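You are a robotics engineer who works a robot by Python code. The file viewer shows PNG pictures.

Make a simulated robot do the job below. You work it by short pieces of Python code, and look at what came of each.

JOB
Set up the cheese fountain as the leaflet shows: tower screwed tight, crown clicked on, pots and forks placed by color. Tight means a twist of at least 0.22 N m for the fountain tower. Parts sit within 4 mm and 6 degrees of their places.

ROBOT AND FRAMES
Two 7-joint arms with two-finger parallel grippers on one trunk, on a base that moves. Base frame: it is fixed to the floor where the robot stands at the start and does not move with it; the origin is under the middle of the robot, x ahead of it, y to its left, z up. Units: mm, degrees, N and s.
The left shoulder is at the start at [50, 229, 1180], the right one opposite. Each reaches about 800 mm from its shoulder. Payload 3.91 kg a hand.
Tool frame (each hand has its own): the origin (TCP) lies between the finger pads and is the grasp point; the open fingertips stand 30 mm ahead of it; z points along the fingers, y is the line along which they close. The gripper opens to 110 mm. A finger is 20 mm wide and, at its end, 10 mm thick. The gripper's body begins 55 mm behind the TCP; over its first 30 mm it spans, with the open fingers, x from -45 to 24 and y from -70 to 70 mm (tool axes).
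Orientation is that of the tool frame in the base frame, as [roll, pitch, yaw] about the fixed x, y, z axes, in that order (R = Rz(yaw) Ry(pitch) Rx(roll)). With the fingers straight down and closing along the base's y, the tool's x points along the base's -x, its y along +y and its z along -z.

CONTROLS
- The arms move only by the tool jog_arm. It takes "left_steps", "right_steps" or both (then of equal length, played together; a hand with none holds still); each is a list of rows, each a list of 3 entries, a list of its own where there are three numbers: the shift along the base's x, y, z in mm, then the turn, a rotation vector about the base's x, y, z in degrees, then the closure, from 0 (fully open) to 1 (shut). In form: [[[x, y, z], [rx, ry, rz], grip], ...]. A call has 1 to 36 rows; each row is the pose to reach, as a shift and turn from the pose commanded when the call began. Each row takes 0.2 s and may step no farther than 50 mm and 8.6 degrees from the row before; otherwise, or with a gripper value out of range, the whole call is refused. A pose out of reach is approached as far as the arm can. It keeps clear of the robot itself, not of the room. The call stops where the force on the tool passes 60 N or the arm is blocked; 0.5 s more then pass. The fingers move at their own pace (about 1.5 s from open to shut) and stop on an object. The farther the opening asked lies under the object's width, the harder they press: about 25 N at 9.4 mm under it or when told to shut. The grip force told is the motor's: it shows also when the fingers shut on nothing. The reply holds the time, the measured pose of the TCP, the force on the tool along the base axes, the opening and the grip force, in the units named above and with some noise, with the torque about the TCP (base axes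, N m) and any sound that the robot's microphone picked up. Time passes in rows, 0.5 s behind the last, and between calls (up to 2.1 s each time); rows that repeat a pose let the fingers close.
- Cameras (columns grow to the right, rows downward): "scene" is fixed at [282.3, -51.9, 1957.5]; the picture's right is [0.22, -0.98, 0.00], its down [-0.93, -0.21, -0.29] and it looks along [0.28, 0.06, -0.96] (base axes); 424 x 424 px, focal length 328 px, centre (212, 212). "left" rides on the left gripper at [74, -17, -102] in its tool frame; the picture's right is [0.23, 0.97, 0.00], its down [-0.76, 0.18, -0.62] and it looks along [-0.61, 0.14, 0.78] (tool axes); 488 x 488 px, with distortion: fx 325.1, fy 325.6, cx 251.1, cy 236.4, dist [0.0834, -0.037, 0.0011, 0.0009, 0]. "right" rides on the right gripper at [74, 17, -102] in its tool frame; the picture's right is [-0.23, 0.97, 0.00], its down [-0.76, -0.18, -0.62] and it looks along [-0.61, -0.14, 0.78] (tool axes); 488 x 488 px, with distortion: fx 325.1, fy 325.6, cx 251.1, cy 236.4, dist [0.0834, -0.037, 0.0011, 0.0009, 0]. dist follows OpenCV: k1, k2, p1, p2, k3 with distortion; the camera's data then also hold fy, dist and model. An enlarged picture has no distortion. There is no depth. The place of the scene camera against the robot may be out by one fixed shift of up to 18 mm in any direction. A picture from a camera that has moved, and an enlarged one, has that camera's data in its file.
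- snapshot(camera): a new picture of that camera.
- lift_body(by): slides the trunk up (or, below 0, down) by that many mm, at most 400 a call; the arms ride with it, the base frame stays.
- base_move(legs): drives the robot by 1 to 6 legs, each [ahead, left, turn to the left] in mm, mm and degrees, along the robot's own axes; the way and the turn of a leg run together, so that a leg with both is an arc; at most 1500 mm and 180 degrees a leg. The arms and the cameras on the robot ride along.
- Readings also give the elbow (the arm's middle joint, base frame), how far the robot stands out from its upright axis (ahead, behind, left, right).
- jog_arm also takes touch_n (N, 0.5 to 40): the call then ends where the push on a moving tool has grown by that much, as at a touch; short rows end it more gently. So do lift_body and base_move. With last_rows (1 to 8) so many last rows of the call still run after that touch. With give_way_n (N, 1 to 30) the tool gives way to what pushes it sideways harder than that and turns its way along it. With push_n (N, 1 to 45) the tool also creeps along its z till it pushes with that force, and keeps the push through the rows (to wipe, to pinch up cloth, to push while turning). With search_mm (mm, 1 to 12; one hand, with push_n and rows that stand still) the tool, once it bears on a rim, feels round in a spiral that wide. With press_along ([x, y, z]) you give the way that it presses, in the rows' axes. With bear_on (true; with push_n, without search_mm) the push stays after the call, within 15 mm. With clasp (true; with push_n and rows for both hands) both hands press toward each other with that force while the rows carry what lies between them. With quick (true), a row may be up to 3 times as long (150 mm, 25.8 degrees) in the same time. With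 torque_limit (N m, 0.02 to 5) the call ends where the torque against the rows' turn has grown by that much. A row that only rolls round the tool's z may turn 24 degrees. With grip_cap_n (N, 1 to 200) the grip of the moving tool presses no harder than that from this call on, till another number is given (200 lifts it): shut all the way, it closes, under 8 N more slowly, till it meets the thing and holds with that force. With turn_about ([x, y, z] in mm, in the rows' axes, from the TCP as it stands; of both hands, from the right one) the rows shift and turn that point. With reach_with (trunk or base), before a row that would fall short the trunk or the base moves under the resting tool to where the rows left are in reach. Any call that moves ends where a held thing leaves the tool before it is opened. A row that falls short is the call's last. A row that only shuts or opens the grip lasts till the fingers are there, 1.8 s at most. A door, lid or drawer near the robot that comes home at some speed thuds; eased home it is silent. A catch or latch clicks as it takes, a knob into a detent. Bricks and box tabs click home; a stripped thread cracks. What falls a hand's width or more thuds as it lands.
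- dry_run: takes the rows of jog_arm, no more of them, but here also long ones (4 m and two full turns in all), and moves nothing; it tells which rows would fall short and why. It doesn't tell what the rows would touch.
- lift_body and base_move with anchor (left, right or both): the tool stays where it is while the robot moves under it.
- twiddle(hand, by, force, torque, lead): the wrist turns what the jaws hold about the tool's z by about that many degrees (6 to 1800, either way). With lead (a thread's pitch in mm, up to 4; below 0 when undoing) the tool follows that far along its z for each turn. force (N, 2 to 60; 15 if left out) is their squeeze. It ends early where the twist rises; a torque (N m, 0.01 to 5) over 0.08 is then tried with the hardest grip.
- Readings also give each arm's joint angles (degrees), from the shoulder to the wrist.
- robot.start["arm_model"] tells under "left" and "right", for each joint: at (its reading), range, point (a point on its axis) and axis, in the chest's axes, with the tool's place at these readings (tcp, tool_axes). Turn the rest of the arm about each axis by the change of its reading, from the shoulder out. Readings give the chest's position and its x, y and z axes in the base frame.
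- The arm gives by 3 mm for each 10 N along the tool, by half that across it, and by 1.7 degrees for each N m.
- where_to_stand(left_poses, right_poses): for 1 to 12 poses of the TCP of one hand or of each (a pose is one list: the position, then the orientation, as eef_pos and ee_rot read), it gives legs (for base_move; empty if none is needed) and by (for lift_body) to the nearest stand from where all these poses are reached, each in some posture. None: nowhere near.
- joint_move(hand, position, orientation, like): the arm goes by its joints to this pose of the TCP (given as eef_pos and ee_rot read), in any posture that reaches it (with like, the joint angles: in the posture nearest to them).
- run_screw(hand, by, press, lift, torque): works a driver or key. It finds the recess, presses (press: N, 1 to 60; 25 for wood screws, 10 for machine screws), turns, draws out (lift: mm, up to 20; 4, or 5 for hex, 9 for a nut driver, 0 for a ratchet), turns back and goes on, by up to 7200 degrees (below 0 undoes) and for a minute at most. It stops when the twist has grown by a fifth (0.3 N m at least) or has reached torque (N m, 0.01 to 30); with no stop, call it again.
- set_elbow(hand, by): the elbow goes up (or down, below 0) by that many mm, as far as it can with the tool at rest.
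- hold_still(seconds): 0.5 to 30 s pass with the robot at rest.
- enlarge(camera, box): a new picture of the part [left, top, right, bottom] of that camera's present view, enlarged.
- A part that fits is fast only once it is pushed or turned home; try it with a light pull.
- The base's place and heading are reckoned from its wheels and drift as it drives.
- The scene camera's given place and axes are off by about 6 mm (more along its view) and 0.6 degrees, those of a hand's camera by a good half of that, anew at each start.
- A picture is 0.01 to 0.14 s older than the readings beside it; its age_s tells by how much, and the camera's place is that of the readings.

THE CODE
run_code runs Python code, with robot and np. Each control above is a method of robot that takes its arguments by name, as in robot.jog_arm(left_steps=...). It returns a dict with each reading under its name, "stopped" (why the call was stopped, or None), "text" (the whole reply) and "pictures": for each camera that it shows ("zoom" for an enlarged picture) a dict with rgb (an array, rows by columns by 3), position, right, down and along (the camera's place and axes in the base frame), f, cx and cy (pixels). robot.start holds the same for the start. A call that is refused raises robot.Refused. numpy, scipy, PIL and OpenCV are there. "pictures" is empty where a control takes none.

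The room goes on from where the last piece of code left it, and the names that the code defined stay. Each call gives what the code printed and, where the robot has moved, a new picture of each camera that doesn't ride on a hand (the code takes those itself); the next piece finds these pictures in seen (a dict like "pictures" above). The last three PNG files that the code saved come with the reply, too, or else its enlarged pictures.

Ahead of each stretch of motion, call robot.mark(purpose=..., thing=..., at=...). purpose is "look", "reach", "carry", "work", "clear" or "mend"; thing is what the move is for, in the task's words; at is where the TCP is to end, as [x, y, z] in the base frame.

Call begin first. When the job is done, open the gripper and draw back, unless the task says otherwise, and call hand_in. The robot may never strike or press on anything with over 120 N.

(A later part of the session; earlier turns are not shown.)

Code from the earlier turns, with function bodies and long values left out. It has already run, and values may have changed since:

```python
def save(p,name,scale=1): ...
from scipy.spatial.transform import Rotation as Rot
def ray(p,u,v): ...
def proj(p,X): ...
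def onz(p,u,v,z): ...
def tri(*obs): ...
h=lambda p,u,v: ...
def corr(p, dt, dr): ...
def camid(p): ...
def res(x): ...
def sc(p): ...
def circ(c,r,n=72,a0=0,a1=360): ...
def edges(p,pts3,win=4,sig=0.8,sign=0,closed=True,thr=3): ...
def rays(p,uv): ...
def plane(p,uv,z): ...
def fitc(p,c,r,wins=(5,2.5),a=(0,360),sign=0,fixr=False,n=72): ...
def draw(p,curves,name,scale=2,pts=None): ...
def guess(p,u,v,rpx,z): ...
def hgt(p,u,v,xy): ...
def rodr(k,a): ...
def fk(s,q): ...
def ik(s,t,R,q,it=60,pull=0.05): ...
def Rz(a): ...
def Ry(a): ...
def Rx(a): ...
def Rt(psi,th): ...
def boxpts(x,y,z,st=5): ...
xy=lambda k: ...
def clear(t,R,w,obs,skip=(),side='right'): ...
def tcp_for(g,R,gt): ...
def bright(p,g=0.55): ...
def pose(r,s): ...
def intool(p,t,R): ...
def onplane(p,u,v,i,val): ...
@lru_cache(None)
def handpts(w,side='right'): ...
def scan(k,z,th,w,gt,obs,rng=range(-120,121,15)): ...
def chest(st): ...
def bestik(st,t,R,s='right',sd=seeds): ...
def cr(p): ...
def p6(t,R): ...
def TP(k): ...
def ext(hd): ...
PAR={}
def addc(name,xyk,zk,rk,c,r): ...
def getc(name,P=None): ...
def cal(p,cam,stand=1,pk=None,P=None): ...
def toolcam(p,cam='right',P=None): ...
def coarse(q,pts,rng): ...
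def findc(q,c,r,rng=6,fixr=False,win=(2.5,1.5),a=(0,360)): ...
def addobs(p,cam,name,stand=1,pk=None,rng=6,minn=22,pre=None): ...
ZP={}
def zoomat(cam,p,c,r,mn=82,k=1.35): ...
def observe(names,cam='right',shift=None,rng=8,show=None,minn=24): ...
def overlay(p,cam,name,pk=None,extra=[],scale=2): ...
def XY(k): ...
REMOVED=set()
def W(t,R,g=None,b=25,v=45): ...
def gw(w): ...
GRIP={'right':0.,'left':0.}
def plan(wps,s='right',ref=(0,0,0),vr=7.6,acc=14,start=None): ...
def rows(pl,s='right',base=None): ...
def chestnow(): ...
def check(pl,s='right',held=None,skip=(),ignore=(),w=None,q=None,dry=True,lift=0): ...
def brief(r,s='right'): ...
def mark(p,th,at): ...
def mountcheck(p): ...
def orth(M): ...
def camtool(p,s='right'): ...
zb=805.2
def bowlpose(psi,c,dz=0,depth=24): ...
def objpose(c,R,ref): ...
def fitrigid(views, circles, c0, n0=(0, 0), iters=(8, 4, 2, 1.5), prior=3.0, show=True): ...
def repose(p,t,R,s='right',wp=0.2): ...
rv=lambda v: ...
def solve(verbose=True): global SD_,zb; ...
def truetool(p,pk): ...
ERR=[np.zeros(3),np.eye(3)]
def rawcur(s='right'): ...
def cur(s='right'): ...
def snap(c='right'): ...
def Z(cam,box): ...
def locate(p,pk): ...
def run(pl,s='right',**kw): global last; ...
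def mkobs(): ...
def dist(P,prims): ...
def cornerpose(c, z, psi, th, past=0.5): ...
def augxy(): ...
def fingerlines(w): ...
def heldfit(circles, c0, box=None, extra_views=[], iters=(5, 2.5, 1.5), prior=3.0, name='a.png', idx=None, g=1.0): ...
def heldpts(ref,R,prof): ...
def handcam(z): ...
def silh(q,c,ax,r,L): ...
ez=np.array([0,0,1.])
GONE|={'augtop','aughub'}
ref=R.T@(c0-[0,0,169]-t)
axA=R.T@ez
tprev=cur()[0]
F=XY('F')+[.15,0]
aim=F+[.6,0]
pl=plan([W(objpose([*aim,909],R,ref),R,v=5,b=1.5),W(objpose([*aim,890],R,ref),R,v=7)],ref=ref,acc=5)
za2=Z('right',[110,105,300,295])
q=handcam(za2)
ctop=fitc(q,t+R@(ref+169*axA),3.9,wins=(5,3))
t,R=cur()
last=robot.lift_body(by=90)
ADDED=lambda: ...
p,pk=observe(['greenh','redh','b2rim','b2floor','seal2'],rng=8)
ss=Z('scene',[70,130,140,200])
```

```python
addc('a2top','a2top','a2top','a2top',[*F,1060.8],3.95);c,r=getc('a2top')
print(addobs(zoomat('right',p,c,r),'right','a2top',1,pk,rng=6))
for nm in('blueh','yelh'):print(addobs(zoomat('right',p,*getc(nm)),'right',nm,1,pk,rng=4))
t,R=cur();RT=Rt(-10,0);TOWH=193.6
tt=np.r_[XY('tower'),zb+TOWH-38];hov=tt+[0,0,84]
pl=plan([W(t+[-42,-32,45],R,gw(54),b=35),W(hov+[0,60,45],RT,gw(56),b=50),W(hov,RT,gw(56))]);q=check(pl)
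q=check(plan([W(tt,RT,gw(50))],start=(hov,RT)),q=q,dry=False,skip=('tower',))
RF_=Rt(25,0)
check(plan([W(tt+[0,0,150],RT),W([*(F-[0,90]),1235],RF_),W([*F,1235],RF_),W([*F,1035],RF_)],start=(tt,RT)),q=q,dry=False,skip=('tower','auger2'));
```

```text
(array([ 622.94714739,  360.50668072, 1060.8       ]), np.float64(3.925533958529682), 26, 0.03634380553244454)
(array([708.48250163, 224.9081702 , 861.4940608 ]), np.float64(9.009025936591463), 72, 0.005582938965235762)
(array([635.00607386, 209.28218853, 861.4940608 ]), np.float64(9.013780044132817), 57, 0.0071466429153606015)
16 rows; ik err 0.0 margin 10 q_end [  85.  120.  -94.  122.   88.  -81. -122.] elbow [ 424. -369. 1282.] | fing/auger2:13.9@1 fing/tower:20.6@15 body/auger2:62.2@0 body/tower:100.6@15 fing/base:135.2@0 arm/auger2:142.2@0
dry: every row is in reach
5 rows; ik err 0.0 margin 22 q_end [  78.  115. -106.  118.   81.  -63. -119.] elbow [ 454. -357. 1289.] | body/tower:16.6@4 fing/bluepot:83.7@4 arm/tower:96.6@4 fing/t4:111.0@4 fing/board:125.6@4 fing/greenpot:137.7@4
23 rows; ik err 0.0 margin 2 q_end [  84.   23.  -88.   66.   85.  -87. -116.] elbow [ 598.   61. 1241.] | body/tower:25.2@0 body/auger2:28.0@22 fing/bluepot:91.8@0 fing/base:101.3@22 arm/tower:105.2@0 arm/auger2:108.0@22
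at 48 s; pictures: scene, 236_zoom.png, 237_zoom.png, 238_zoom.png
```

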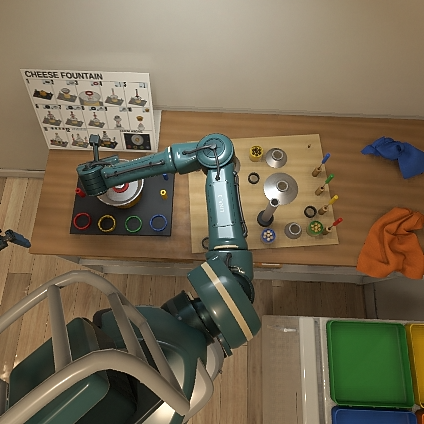

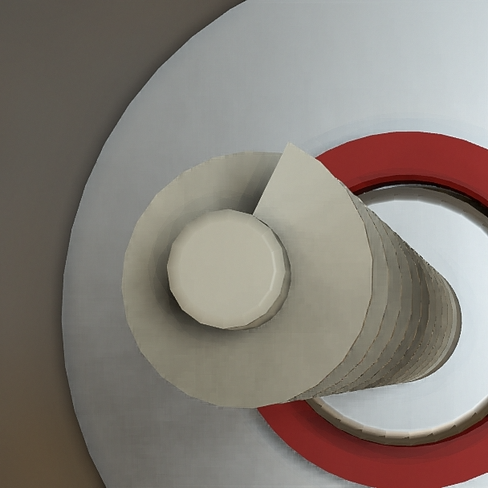

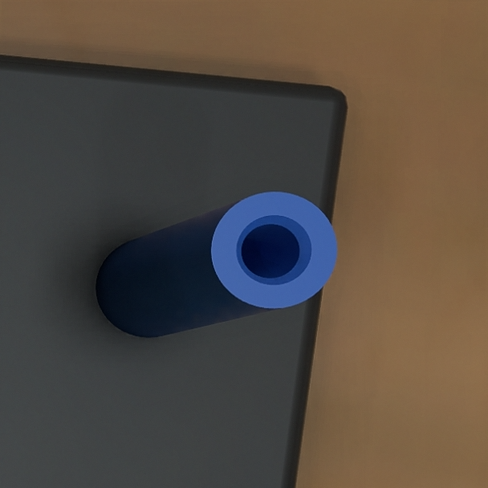

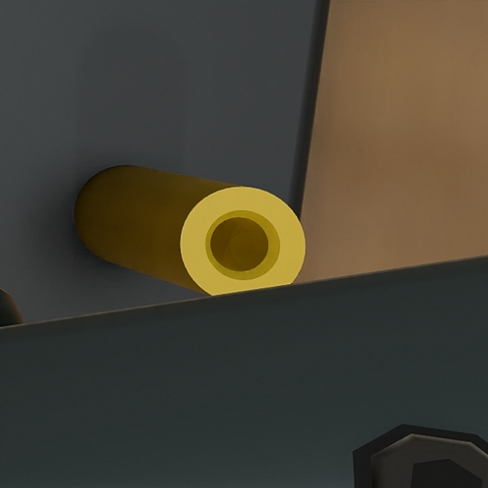

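```python
solve(False)
mark('reach','tower',tt);run(pl)
p,pk=observe(['towtop','collar','bluepot','t4neck','ring1o','greenpot'],rng=12);solve();locate(p,pk)
overlay(p,'right','a.png',pk)
ss=Z('scene',[70,130,140,200]);print(addobs(ss,'scene','a2top',rng=3));print(addobs(Z('scene',[84,150,154,220]),'scene','seal2',rng=2));solve(False);overlay(ss,'scene','b.png');print(getc('a2top'),XY('F'))
```

```text
obs 114 bad [] zb 806.4 F [623.2 360.3] right [ 0.12 -4.75 -0.49  0.17 -0.04 -0.01]
t 51.8 stop None tcp [ 637.7 -162.5 1048.4] w 56.4 gf 0.1 F [-0.9, 0.2, -0.2] T [-0.01, 0.0, 0.01] q [92.0, 121.1, -97.2, 122.5, 86.2, -85.9, -122.5] elb [421.2, -368.5, 1260.5] chest [122.4, 45.7, 1267.8]
  >> right joints allow a turn about the tool's z of: [290.0, -50.0]
  err [ 1.1 -0.6  3.1] [0.13 0.03 0.18]
towtop:[-0.5  0.2] dr0.03 n72 | collar:[-0.5  0.3] dr0.03 n55 | bluepot:[-0.5  0.3] dr-0.07 n52 | t4neck:[-0.4  0.3] dr-0.01 n72 | ring1o:miss | greenpot:out
obs 118 bad [] zb 806.4 F [623.2 360.3] right [ 0.12 -4.74 -0.5   0.17 -0.05 -0.01]
ring1=820.4 ring2=820.4 ring3=820.4 bowlfloor=810.4 bowlrim=842.4 collar=831.4 seal=815.4 crown=830.5 boss=891.6 pring=825.8 pot=852.5 neck=834.4 trim=808.4 stand=856.4 holder=861.5 towtop=1000.0 pin=905.9 basetop=863.8 b2rim=899.5 b2floor=867.5 seal2=876.5 augtop=976.0 aughub=826.5 a2top=1072.2
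local error [ 0.56 -0.19 -0.32] [-0.06 -0.09 -0.07] sd [0.37 0.41 0.4  0.07 0.05 0.05]
None
(array([624.26752115, 361.08715136, 876.51697618]), np.float64(29.03263675704885), 59, 0.030841627230650204)
obs 119 bad [] zb 806.4 F [623.2 360.3] right [ 0.11 -4.74 -0.51  0.17 -0.04 -0.01]
(array([ 622.98841703,  357.68806577, 1077.56450294]), np.float64(3.41232924049306)) [623.17274887 360.30217617]
at 52 s; pictures: scene, a.png, b.png
```

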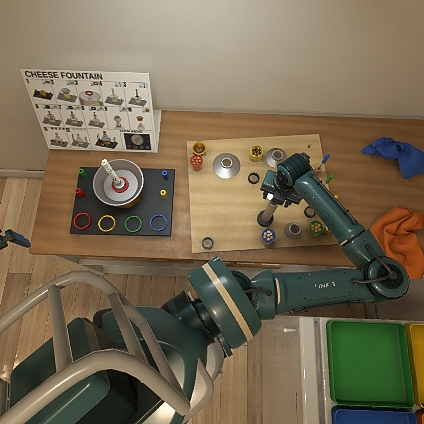

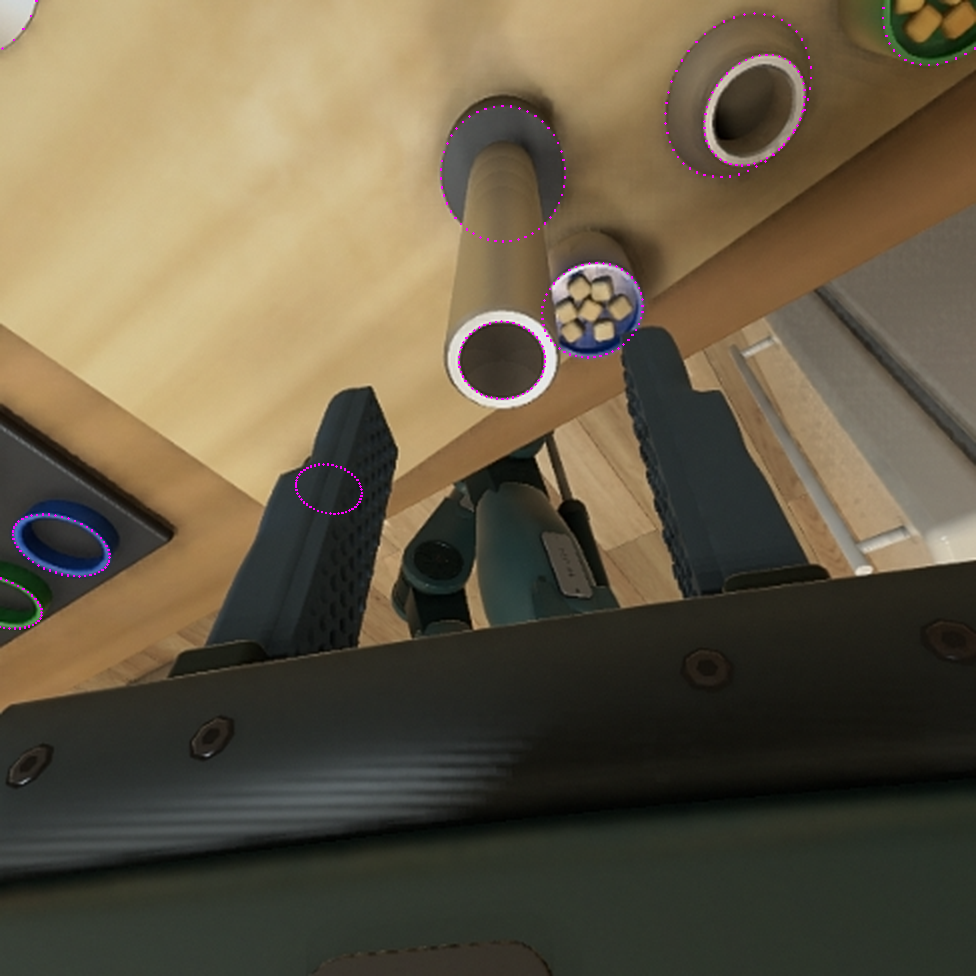

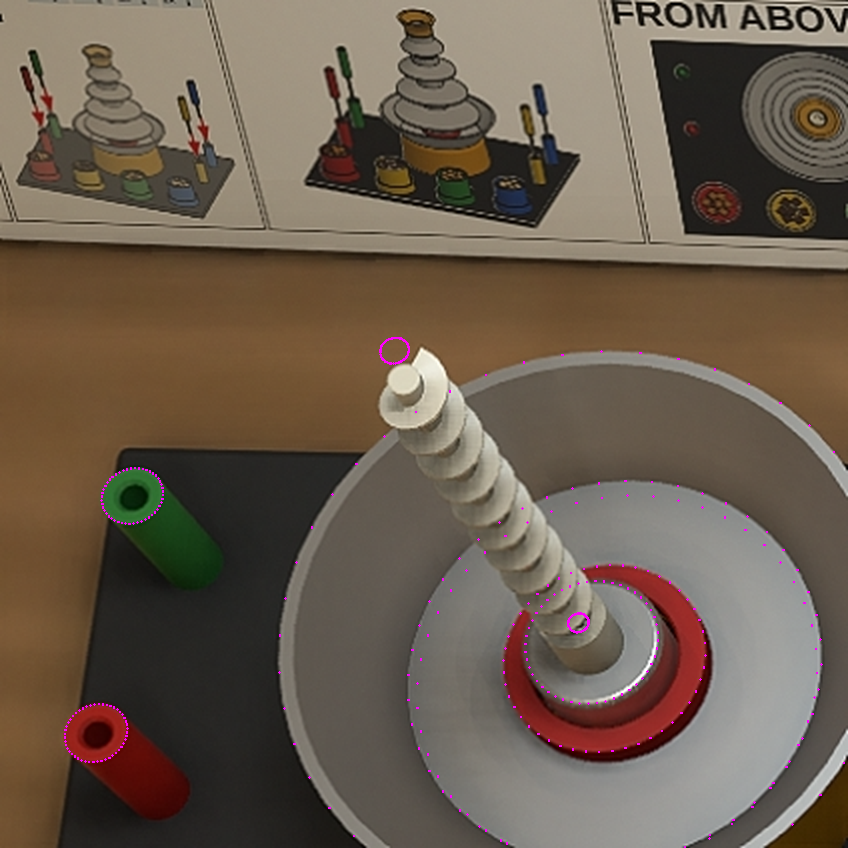

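```python
PAR['xy:a2top']=np.array([622.95,360.5]);PAR['z:a2top'][0]=1060.5;PAR['r:a2top'][0]=3.93
print(addobs(ss,'scene','a2top',rng=3,minn=15));solve(False);print(getc('a2top'),XY('F'))
locate(p,pk)
tt=np.r_[XY('tower'),zb+TOWH-38]
pl=plan([W(tt,RT,gw(46),v=30)]);pl+=[(tt,RT,gw(14))]
r=run(pl)
p=snap();overlay(p,'right','a.png',pk)
```

```text
(array([ 623.10415271,  360.88594001, 1060.5       ]), np.float64(4.003962350792841), 67, 0.053851520117734974)
obs 120 bad [] zb 806.4 F [623.2 360.3] right [ 0.09 -4.74 -0.51  0.17 -0.04 -0.01]
(array([ 622.90715125,  360.53068188, 1061.11038616]), np.float64(3.9493315350210314)) [623.18026646 360.27004997]
local error [ 0.57 -0.21 -0.34] [-0.05 -0.1  -0.07] sd [0.37 0.41 0.4  0.07 0.05 0.05]
t 53.9 stop None tcp [ 637.4 -162.4  961.4] w 29.7 gf 25.2 F [-0.7, -0.9, 0.1] T [-0.03, 0.0, 0.03] q [89.3, 116.3, -113.4, 117.9, 78.6, -69.0, -120.0] elb [444.3, -362.9, 1262.4] chest [121.7, 46.5, 1268.7]
  >> right joints allow a turn about the tool's z of: [310.0, -50.0]
  err [ 0.6 -0.4 -0.9] [-0.13  0.02 -0.27]
at 54 s; pictures: scene, a.png
```

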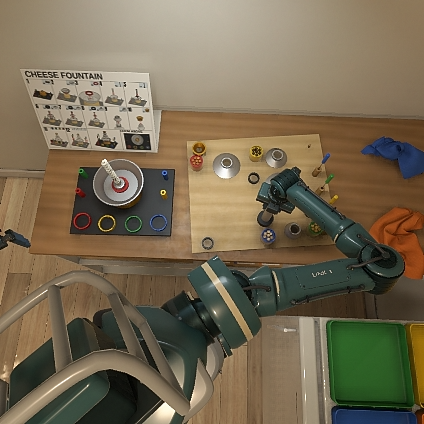

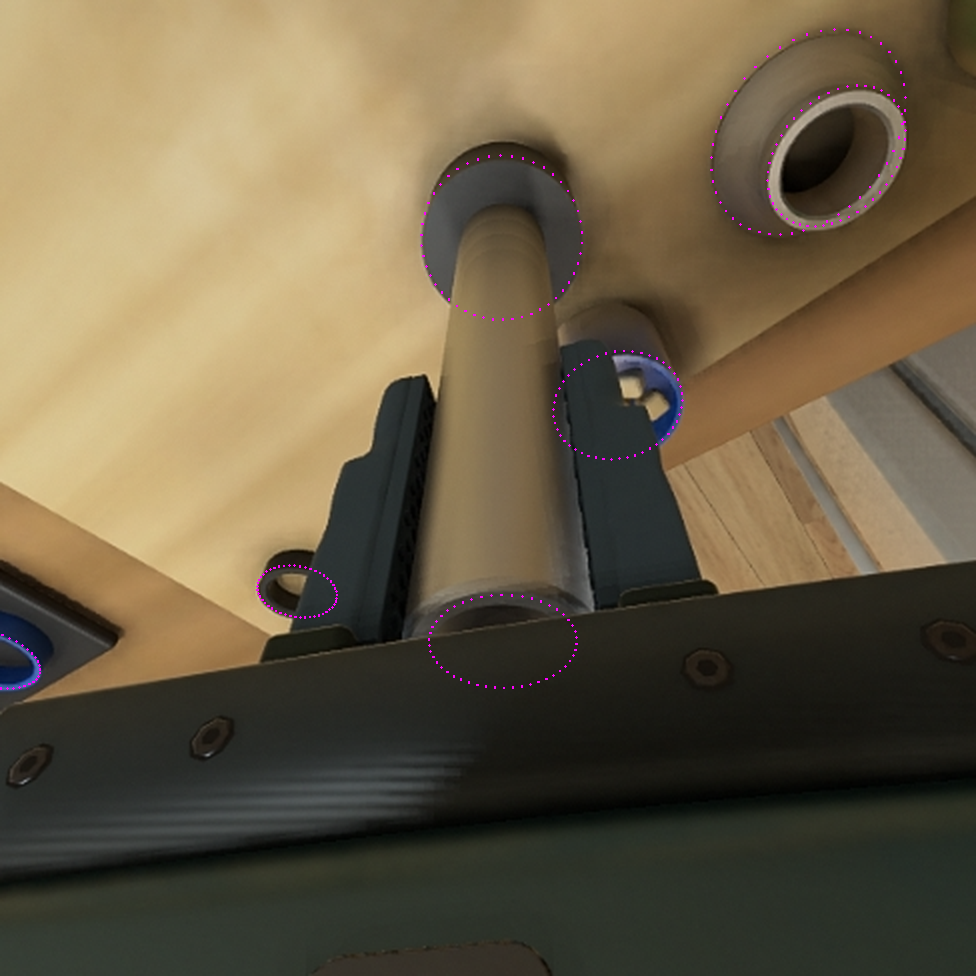

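```python
p,pk=observe(['t4neck','t4rim','bluepot'],rng=10);solve(False);locate(p,pk)
ref,ax,c,Rm=heldfit([(25,28)],[*XY('tower'),zb],prior=.05,g=.7);t,R=cur();print(ref,ax,R.T@ez)
refT=ref.copy();axT=R.T@ez
REMOVED.add('tower');GONE|={'collar','towtop'}
A2=XY('a2top');RF_=Rz(35)@R;hp=heldpts(ref,R,[(0,28),(25,28),(100,15)])
pl=plan([W(t+[0,0,120],R,b=60,v=35),W(objpose([630,170,1092],Rz(28)@R,ref),Rz(28)@R,b=80),W(objpose([*A2,1092],RF_,ref),RF_,b=16),W(objpose([*A2,1067],RF_,ref),RF_,v=12)],ref=ref,acc=10)
q=check(pl,held=hp,w=30)
```

```text
t4neck:[-1.9  0.2] dr0.09 n71 | t4rim:[-1.8 -0.1] dr-0.01 n41 | bluepot:[-2.2  0.6] dr0.10 n32
obs 123 bad [('t4rim', 'scene', None, 0.8)] zb 806.6 F [623.1 360.2] right [ 0.11 -4.75 -0.57  0.16 -0.04 -0.01]
local error [ 1.09 -0.18 -1.1 ] [ 0.1   0.06 -0.06] sd [0.43 0.43 0.4  0.08 0.08 0.06]
fit [ 637.11 -161.99  806.68   -0.      0.  ] inliers 59 / 59
[ -1.00648083  -0.36766629 153.62414758] [-3.00406631e-03  2.06009069e-04 -9.99995467e-01] [-3.00216183e-03  2.19474829e-04 -9.99995469e-01]
20 rows; ik err 0.0 margin 2 q_end [ 104.   20.  -87.   59.   97. -103. -119.] elbow [ 585.   72. 1340.] | held/bluepot:17.4@0 held/auger2:18.7@19 held/t1:45.6@0 held/t4:49.6@0 fing/bluepot:89.0@0 held/ring2:112.9@0
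dry: every row is in reach
at 54 s; pictures: scene, a.png
```

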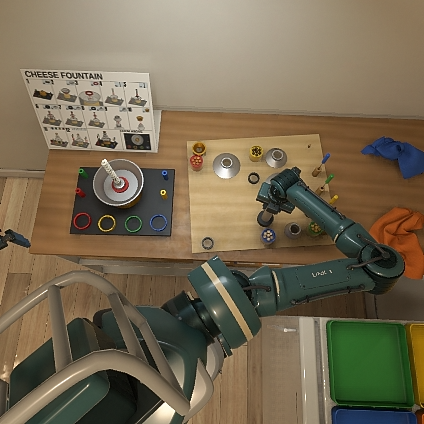

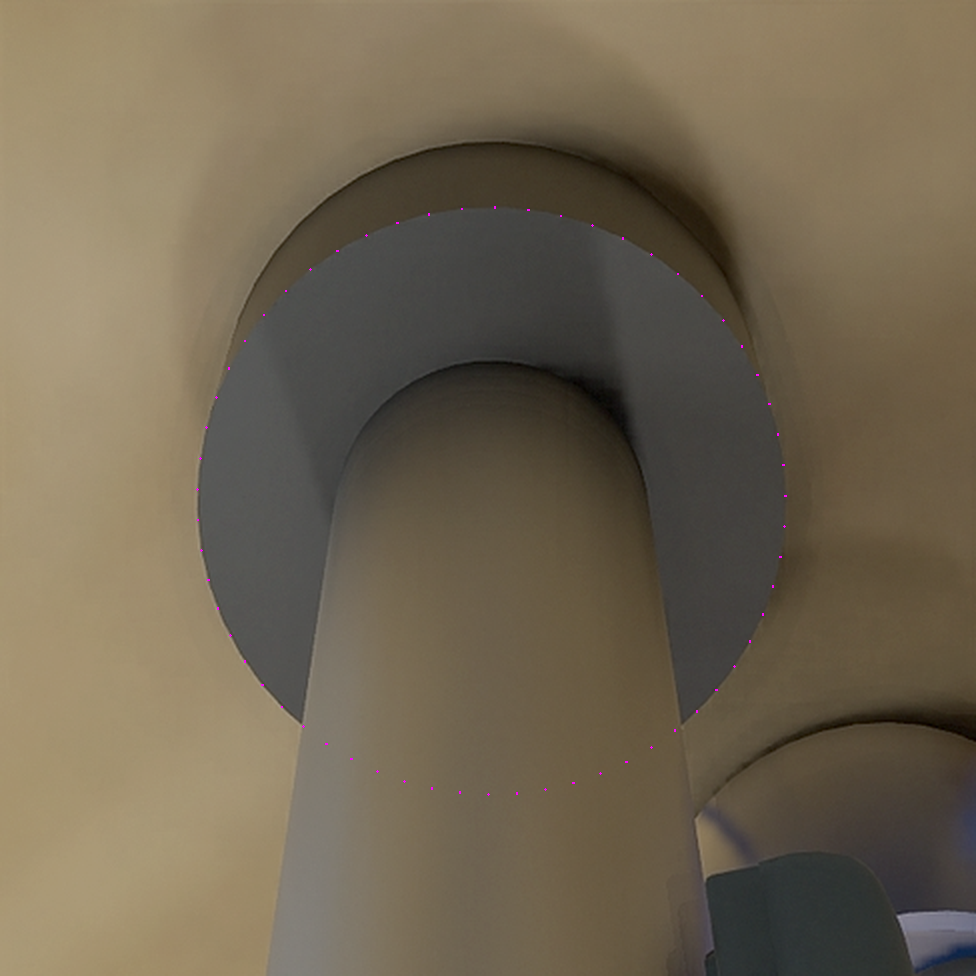

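```python
t,R=cur();ERR[0]=ERR[0]
pl=plan([W(t+[0,0,110],R,b=60,v=35),W(objpose([628,230,1088],Rz(28)@R,ref),Rz(28)@R,b=70),W(objpose([*A2,1088],RF_,ref),RF_,b=12),W(objpose([*A2,1053],RF_,ref),RF_,v=10)],ref=ref,acc=10)
q=check(pl,held=hp,w=30)
mark('carry','tower',objpose([*F,884],RF_,ref));run(pl)
p,pk=observe(['greenh','redh','blueh','yelh','b2rim','b2floor','bluering','greenring','yelring','redring'],rng=8);solve(False);locate(p,pk)
t,R=cur();ref2,ax,c,Rm=heldfit([(25,28)],t+R@ref,prior=.05,name=None);print(ref2,'collar-auger',c[:2]-XY('a2top'),'axis',R@axT)
overlay(p,'right','a.png',pk)
ss=Z('scene',[70,125,140,195]);draw(cal(ss,'scene'),[circ(c,28),circ(c+[0,0,25],28),circ(getc('a2top')[0],4)],'b.png')
```

```text
21 rows; ik err 0.0 margin 5 q_end [ 103.   21.  -88.   60.   98. -101. -118.] elbow [ 588.   69. 1335.] | held/bluepot:17.4@0 held/auger2:18.0@19 held/t1:45.6@0 held/t4:49.6@0 fing/bluepot:88.9@0 held/ring2:112.9@0
dry: every row is in reach
t 58.5 stop None tcp [ 622.7  360.9 1206.9] w 29.7 gf 24.7 F [0.1, -0.1, -1.5] T [0.03, 0.0, -0.03] q [102.6, 20.5, -87.2, 60.1, 97.0, -102.1, -118.1] elb [590.5, 70.2, 1331.8] chest [121.8, 46.5, 1265.2]
  >> right joints allow a turn about the tool's z of: [290.0, -50.0]
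  err [-0.5 -0.1 -0.8] [0.23 0.04 0.1 ]
greenh:out | redh:[-1.5 -1.2] dr0.02 n72 | blueh:out | yelh:[-1.1 -0.7] dr-0.01 n72 | b2rim:[-1.4 -1. ] dr-0.10 n38 | b2floor:[-1.4 -1. ] dr-0.07 n47 | bluering:[-0.6 -0.6] dr-0.11 n72 | greenring:[-0.7 -0.9] dr-0.14 n35 | yelring:[-0.9 -1. ] dr-0.11 n30 | redring:[-1.  -1.3] dr-0.08 n72
obs 131 bad [('t4rim', 'scene', None, 0.8)] zb 806.8 F [622.8 360. ] right [ 0.07 -4.72 -0.72  0.14 -0.03 -0.02]
local error [1.53 0.98 0.35] [-0.01  0.07 -0.14] sd [0.42 0.48 0.37 0.06 0.05 0.04]
fit [ 622.62  361.88 1053.78    0.      0.  ] inliers 52 / 52
[ -1.02527185  -0.34602712 153.47098653] collar-auger [0.06198307 1.50649392] axis [ 8.26794213e-04 -2.21987357e-03  9.99997194e-01]
at 59 s; pictures: scene, a.png, b.png
```

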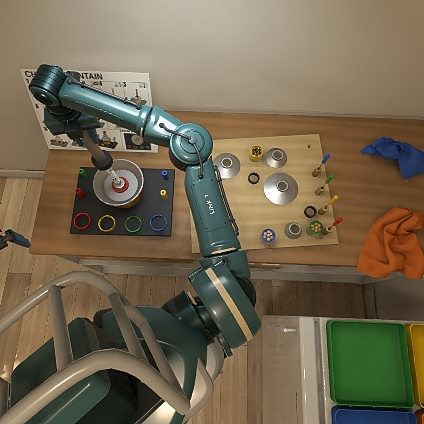

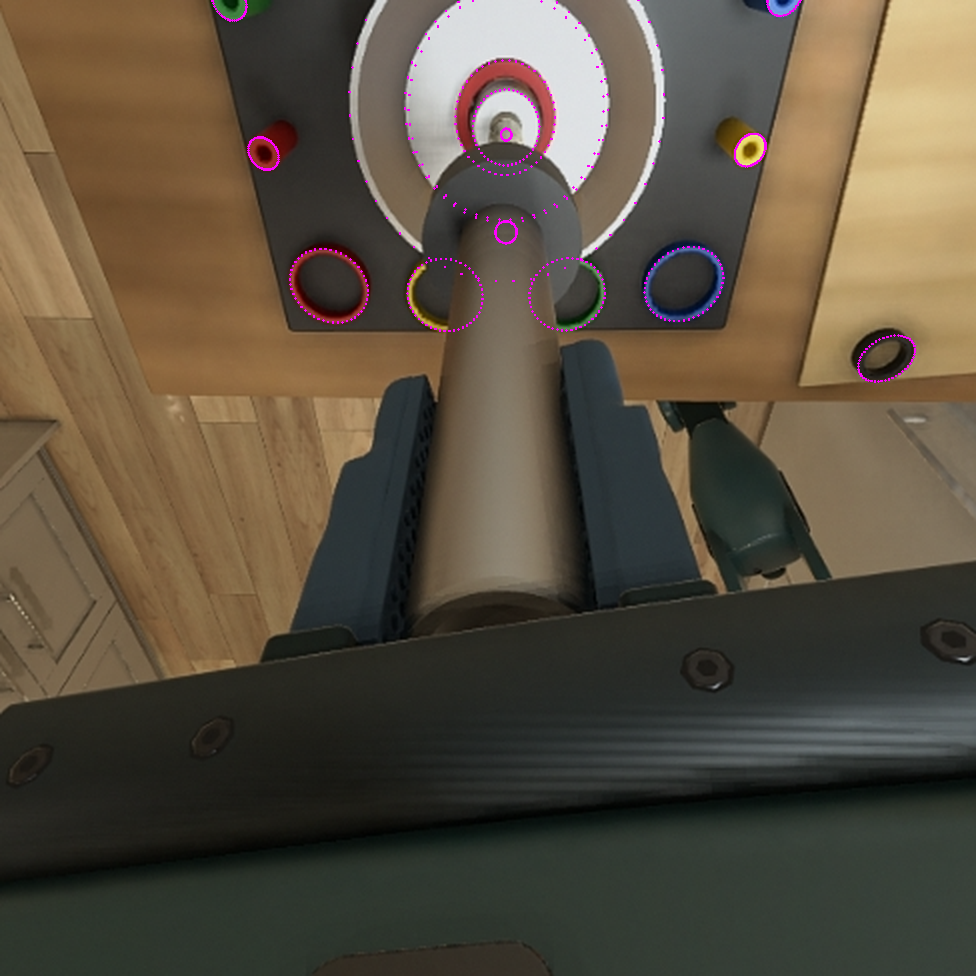

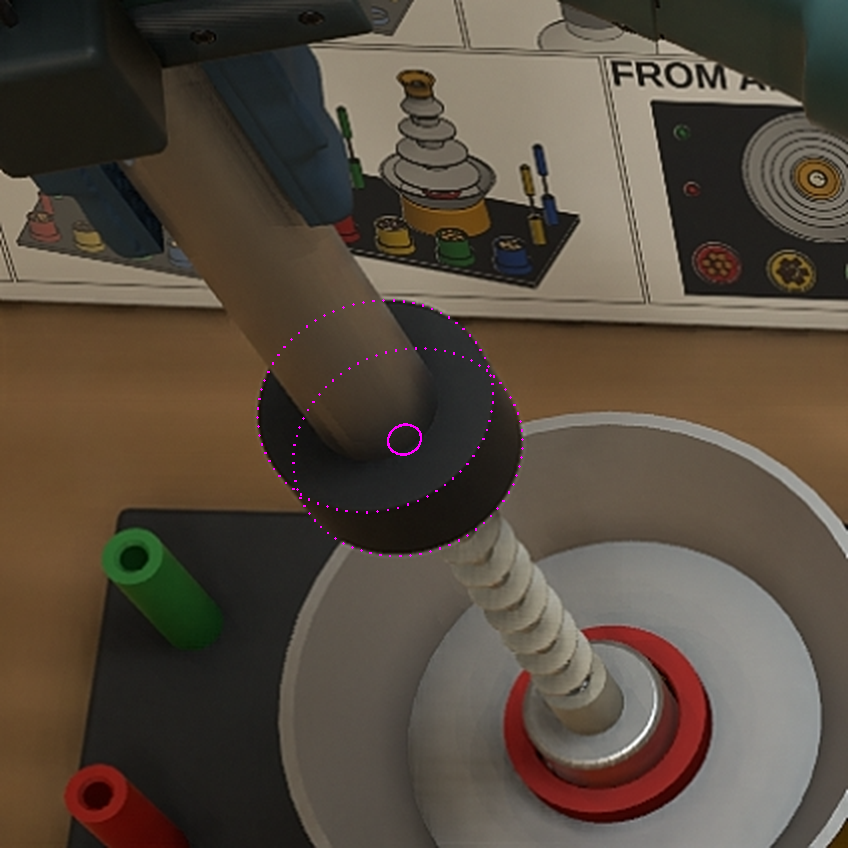

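```python
ref=(ref+ref2)/2;t,R=cur();A2=XY('a2top');F=XY('F')
def upright(R,ax):
    v=R@ax;return Rot.from_rotvec(np.cross(v,ez)).as_matrix()@R
RU=upright(R,axT)
pl=plan([W(objpose([*A2,1046],RU,ref),RU,v=5,b=2),W(objpose([*A2,1025],RU,ref),RU,v=4,b=2),W(objpose([*F,896],RU,ref),RU,v=10)],ref=ref,acc=5);print(len(pl))
r=run(pl,touch_n=4);t,R=cur();print('collar',t+R@ref)
p,pk=observe(['redh','yelh','b2rim','b2floor','bluering','greenring','yelring','redring'],rng=8);solve(False);locate(p,pk)
t,R=cur();ref2,ax,c,Rm=heldfit([(25,28)],t+R@ref,prior=.05,name=None);print(ref2,'collar-F',c[:2]-XY('F'),'axis',R@axT)
overlay(p,'right','a.png',pk)
```

```text
21
t 65.7 stop None tcp [ 622.9  359.2 1050.6] w 29.7 gf 24.9 F [-0.9, 0.3, -2.4] T [0.0, -0.02, 0.03] q [88.4, 23.6, -92.6, 66.9, 90.1, -86.4, -115.4] elb [602.1, 61.8, 1259.1] chest [122.5, 46.7, 1267.6]
  >> right joints allow a turn about the tool's z of: [280.0, -50.0]
  err [ 0.1 -0.2  1.4] [0.13 0.05 0.  ]
collar [622.82665846 360.19352244 897.40807995]
redh:[-1.1 -0.7] dr0.02 n72 | yelh:[-0.6 -1.2] dr0.01 n72 | b2rim:[-0.9 -1. ] dr0.22 n42 | b2floor:[-0.8 -1. ] dr0.14 n62 | bluering:[-0.7 -1.3] dr0.01 n72 | greenring:miss | yelring:miss | redring:[-1.1 -0.9] dr0.03 n72
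obs 137 bad [('t4rim', 'scene', None, 0.8)] zb 806.9 F [622.7 359.9] right [ 0.04 -4.72 -0.77  0.13 -0.03 -0.02]
local error [ 0.67  0.89 -0.91] [-0.05  0.06 -0.15] sd [0.32 0.36 0.28 0.06 0.04 0.03]
fit [621.98 359.99 896.19   0.    -0.  ] inliers 54 / 54
[ -1.02187834  -0.35927387 153.50987084] collar-F [-0.74748681  0.05345181] axis [ 6.87786200e-04 -1.49750451e-03  9.99998642e-01]
at 66 s; pictures: scene, a.png
```

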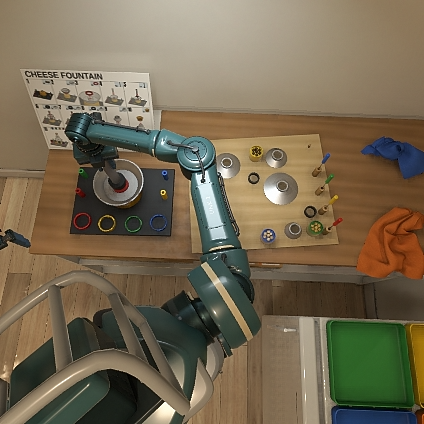

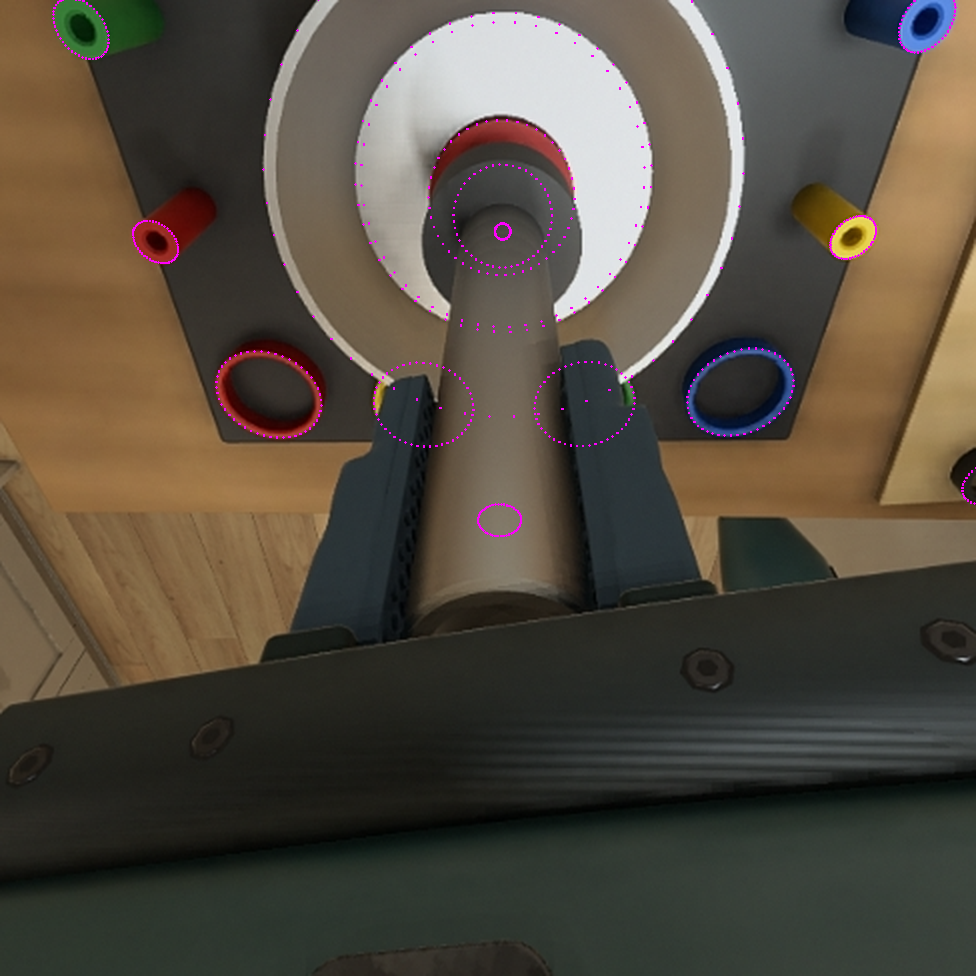

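```python
F=XY('F');t,R=cur();RU=upright(R,axT)
pl=plan([W(objpose([*F,893],RU,ref),RU,v=3,b=1),W(objpose([*F,874],RU,ref),RU,v=3)],ref=ref,acc=3)
r=run(pl,touch_n=5);t,R=cur();print('collar',t+R@ref)
p,pk=observe(['redh','yelh','b2rim','b2floor','bluering','redring'],rng=6);solve(False);locate(p,pk)
t,R=cur();ref2,ax,c,Rm=heldfit([(25,28)],t+R@ref,prior=.05,g=.7);print(ref2,'collar-F',c[:2]-XY('F'),'axis',R@axT,'seal top',PAR['z:seal2'])
```

```text
t 67.3 stop stopped in row 6 (right hand): the force on the tool changed by as much as was asked; the commanded pose now lies on the row's line, as far along as the tool got tcp [ 622.8  359.6 1038.5] w 29.7 gf 25.1 F [0.1, 1.1, -2.3] T [-0.07, -0.02, 0.01] q [87.2, 23.4, -92.7, 66.3, 89.5, -85.5, -115.7] elb [602.3, 59.7, 1252.5] chest [122.5, 46.9, 1267.5]
  >> right joints allow a turn about the tool's z of: [280.0, -50.0] / stopped in row 6 (right hand): the force on the tool changed by as much as was asked; the commanded pose now lies on the row's line, as far along as the tool got
  err [-0.7  0.2 10. ] [-0.05  0.09  0.  ]
collar [621.75270678 360.03604858 884.05203438]
redh:[-1.2 -0.5] dr-0.01 n72 | yelh:[-1.2 -0.5] dr0.00 n72 | b2rim:[-1.3 -0.5] dr-0.01 n42 | b2floor:[-1.2 -0.5] dr-0.01 n62 | bluering:[-1.1 -0.4] dr-0.05 n72 | redring:[-1.1 -0.6] dr-0.04 n72
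obs 143 bad [('t4rim', 'scene', None, 0.8)] zb 807.0 F [622.6 359.9] right [ 0.02 -4.72 -0.84  0.12 -0.03 -0.03]
local error [ 1.13  0.46 -0.23] [-0.01  0.05 -0.09] sd [0.3  0.33 0.27 0.05 0.04 0.03]
fit [622.48 359.81 884.76   0.    -0.  ] inliers 57 / 57
[ -0.75131776  -0.3540868  153.50761833] collar-F [-0.10044276 -0.05843873] axis [1.38361770e-03 1.90392863e-04 9.99999025e-01] seal top [877.15404485]
at 67 s; pictures: scene, a.png
```

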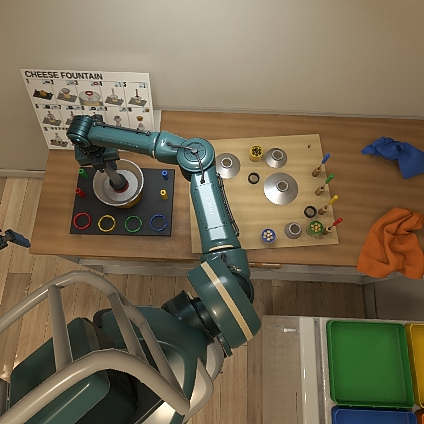

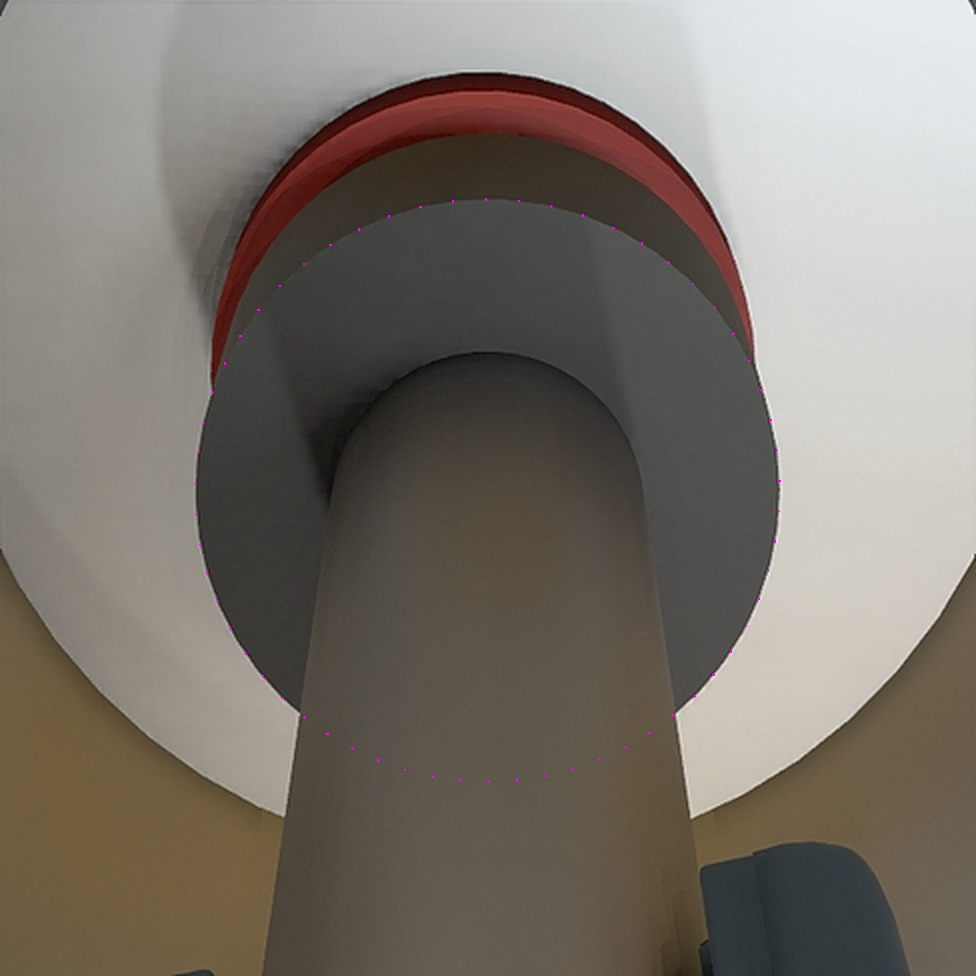

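```python
t,R=cur();mark('work','tower (screw tight)',t-[0,0,7])
r=robot.twiddle(hand='right',by=1080,force=15,torque=0.32,lead=3);last=r;brief(r);GRIP['right']=gw(r['right_width'])
p,pk=observe(['redh','yelh','b2rim','b2floor','bluering','redring','greenh','blueh'],rng=6);solve(False);locate(p,pk)
ref2,ax,c,Rm=heldfit([(25,28)],[*XY('F'),879],prior=.05,g=.7,iters=(10,5,2,1.5));print('collar',c,XY('F'),'seal top',PAR['z:seal2'])
```

```text
t 124.0 stop the twist at the wrist rose to the torque asked for tcp [ 624.2  360.1 1031.1] w 45.4 gf 0.0 F [0.1, 0.3, 0.4] T [-0.04, -0.01, -0.02] q [62.9, 14.6, -46.1, 65.7, 49.5, -108.2, 36.2] elb [561.0, 77.1, 1140.8] chest [122.4, 46.7, 1267.6]
  >> fingers rolled: 880.0 / strokes: 7 / stopped: the twist at the wrist rose to the torque asked for
redh:[1.8 0.7] dr0.00 n72 | yelh:out | b2rim:[1.8 0.7] dr-0.02 n41 | b2floor:[1.8 0.7] dr-0.00 n55 | bluering:out | redring:out | greenh:[1.9 0.7] dr0.00 n70 | blueh:[1.6 0.5] dr-0.01 n44
obs 148 bad [('t4rim', 'scene', None, 0.8)] zb 807.0 F [622.8 359.9] right [ 0.02 -4.77 -0.83  0.13 -0.03 -0.02]
local error [-1.73 -0.48 -0.05] [-0.01  0.1   0.02] sd [0.35 0.39 0.25 0.07 0.05 0.03]
fit [623.01 359.93 876.69  -0.     0.  ] inliers 56 / 56
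collar [623.00579164 359.93448434 876.68621858] [622.7509408  359.92050888] seal top [877.10496806]
at 124 s; pictures: scene, a.png
```

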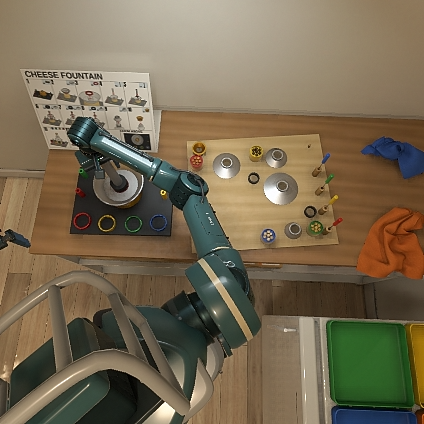

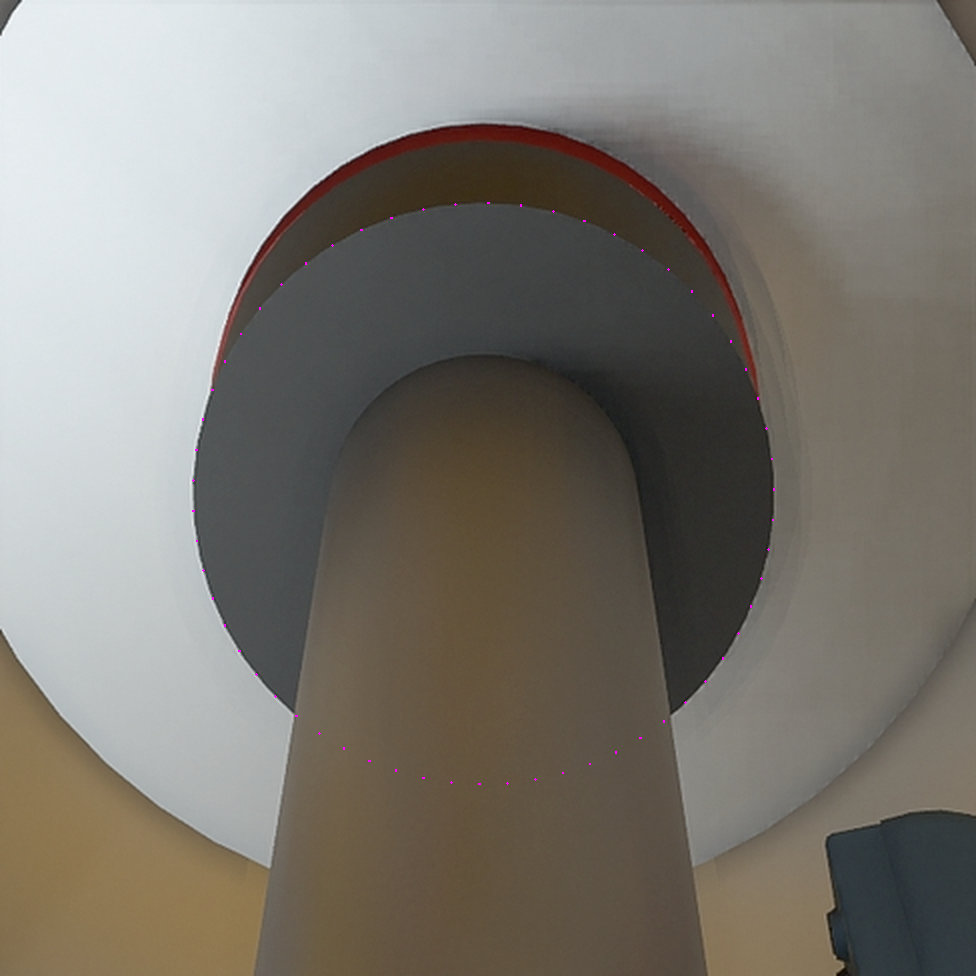

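```python
ZT=c[2];STACK=[]
def ADDED():
    F=XY('F');return {'tower2':[(F,28,28,877,902),(F,15,15,902,1070.5)]+[(F,a,b,z0,z1) for a,b,z0,z1 in STACK],**PLACED}
PLACED={}
GONE|={'boss','pin','basetop','seal2'}
t,R=cur();print(np.degrees(np.arctan2(R[1,0],R[0,0])))
up=t+[0,0,88];mark('clear','tower',up)
pl=plan([W(up,R,gw(52),v=40)],acc=20);check(pl,dry=False);run(pl)
addc('t2top','F','t2top','towin',[*XY('F'),1070.3],11)
p,pk=observe(['t2top','redh','b2rim','b2floor','greenh','blueh'],rng=6);solve(False);locate(p,pk);print(PAR['z:t2top'])
overlay(ZP['t2top'],'right','a.png',pk)
TH=46
tg,Rg=cornerpose(XY('t1'),zb+21,-15,TH);hov=tg-Rg[:,2]*42
t,R=cur()
pl=plan([W([630,230,1125],Rz(40)@R,gw(54),b=60),W(hov+[-40,50,70],Rg,gw(54),b=50),W(hov,Rg,gw(54))]);q=check(pl)
```

```text
-136.0759434370805
5 rows; ik err 0.0 margin 1 q_end [  75.   17.  -51.   66.   61. -114.   41.] elbow [ 579.   84. 1200.] | fing/tower2:8.0@0 body/tower2:23.5@0 arm/tower2:93.2@0 fing/base:104.9@0 fing/bowl:119.9@0 fing/redh:183.3@0
t 125.6 stop None tcp [ 624.6  358.6 1118.4] w 51.9 gf 0.0 F [0.3, 0.2, -1.0] T [0.02, 0.03, -0.03] q [77.8, 18.7, -57.7, 65.9, 66.8, -110.3, 41.9] elb [585.3, 76.7, 1217.9] chest [121.7, 45.9, 1266.5]
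  >> right joints allow a turn about the tool's z of: [130.0, -210.0]
  err [ 0.4 -1.5 -0.7] [-0.   -0.14  0.  ]
t2top:miss | redh:[ 1.5 -1. ] dr-0.02 n69 | b2rim:[ 1.5 -0.7] dr-0.05 n47 | b2floor:[ 1.4 -0.8] dr-0.05 n62 | greenh:[ 1.5 -0.9] dr-0.01 n71 | blueh:[ 1.3 -0.9] dr0.00 n72
obs 153 bad [('t4rim', 'scene', None, 0.8)] zb 807.0 F [622.9 359.9] right [ 0.03 -4.76 -0.81  0.14 -0.03 -0.02]
local error [-0.87  0.61  0.33] [-0.01  0.13  0.04] sd [0.39 0.45 0.27 0.07 0.05 0.04]
[1070.3]
22 rows; ik err 0.0 margin 5 q_end [  48.   96. -108.  111.    2.  -55.  -43.] elbow [ 535. -302. 1271.] | fing/tower2:19.0@1 fing/t1:29.9@21 fing/board:49.8@21 fing/ring2:61.5@21 body/bluepot:66.1@21 body/t4:77.2@21
dry: every row is in reach
at 126 s; pictures: scene, a.png
```

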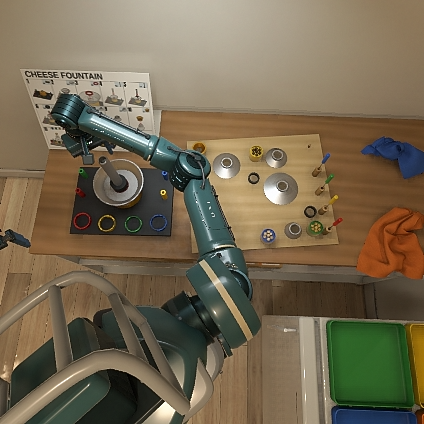

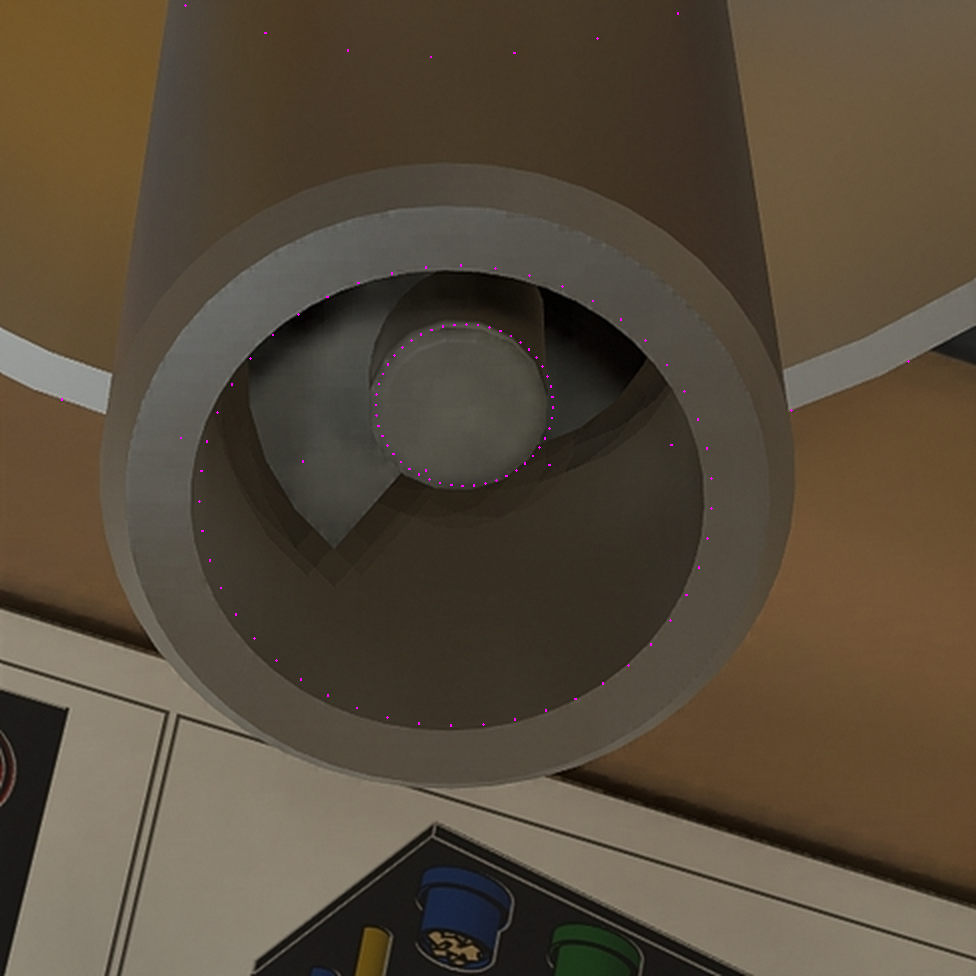

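```python
addc('t2top','T','t2top','towin',[*XY('F'),1070.3],11);print(addobs(ZP['t2top'],'right','t2top',1,pk,rng=8))
ERR[0]=np.array([.5,0,0]);ERR[1]=np.eye(3)
pl=plan([W([630,230,1125],Rz(40)@R,gw(54),b=60),W(hov+[-40,50,70],Rg,gw(54),b=50),W(hov,Rg,gw(54))])
mark('reach','largest tier',tg);run(pl)
observe(['t2top'],cam='scene',rng=3)
p,pk=observe(['t1neck','t1rim','ring2','t3neck','t3rim','ring3','yelpot','greenstand','bluestand','yelstand'],rng=10);solve(False);locate(p,pk);print(getc('t2top'))
overlay(p,'right','a.png',pk)
print('neck foot',findc(cal(ZP['t1neck'],'right',1,pk),[*XY('t1'),zb+18],20,0)[:2])
```

```text
(array([ 623.24420952,  359.68840639, 1070.3       ]), np.float64(10.958975416011059), 72, 0.0078114527731374395)
t 130.4 stop None tcp [ 724.7 -186.1  885.4] w 53.8 gf 0.1 F [0.2, -0.2, -0.3] T [0.03, 0.02, -0.04] q [48.3, 96.2, -108.3, 111.9, 1.6, -55.5, -43.1] elb [534.0, -303.3, 1271.8] chest [121.4, 46.2, 1265.5]
  >> right joints allow a turn about the tool's z of: [220.0, -130.0]
  err [-0.6  0.9  0.6] [-0.1  -0.39  0.1 ]
t2top:[ 0.2 -0. ] dr-0.01 n70
t1neck:[0.3 0.2] dr-0.12 n72 | t1rim:[0.2 0.2] dr-0.33 n58 | ring2:[ 0.2 -0.4] dr-0.11 n72 | t3neck:[-0.5  0.2] dr-0.13 n72 | t3rim:[-0.4  0.2] dr-0.16 n57 | ring3:out | yelpot:out | greenstand:out | bluestand:out | yelstand:out
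obs 160 bad [] zb 806.9 F [622.9 359.9] right [ 0.02 -4.76 -0.83  0.14 -0.03 -0.02]
local error [-0.41 -0.15  0.81] [ 0.    0.08 -0.06] sd [0.36 0.35 0.29 0.06 0.06 0.04]
(array([ 622.8786829 ,  359.58085928, 1070.89763387]), np.float64(10.92380315273986))
neck foot (array([ 768.90649844, -198.48258784,  824.90809009]), np.float64(19.894847545132773))
at 130 s; pictures: scene, a.png
```

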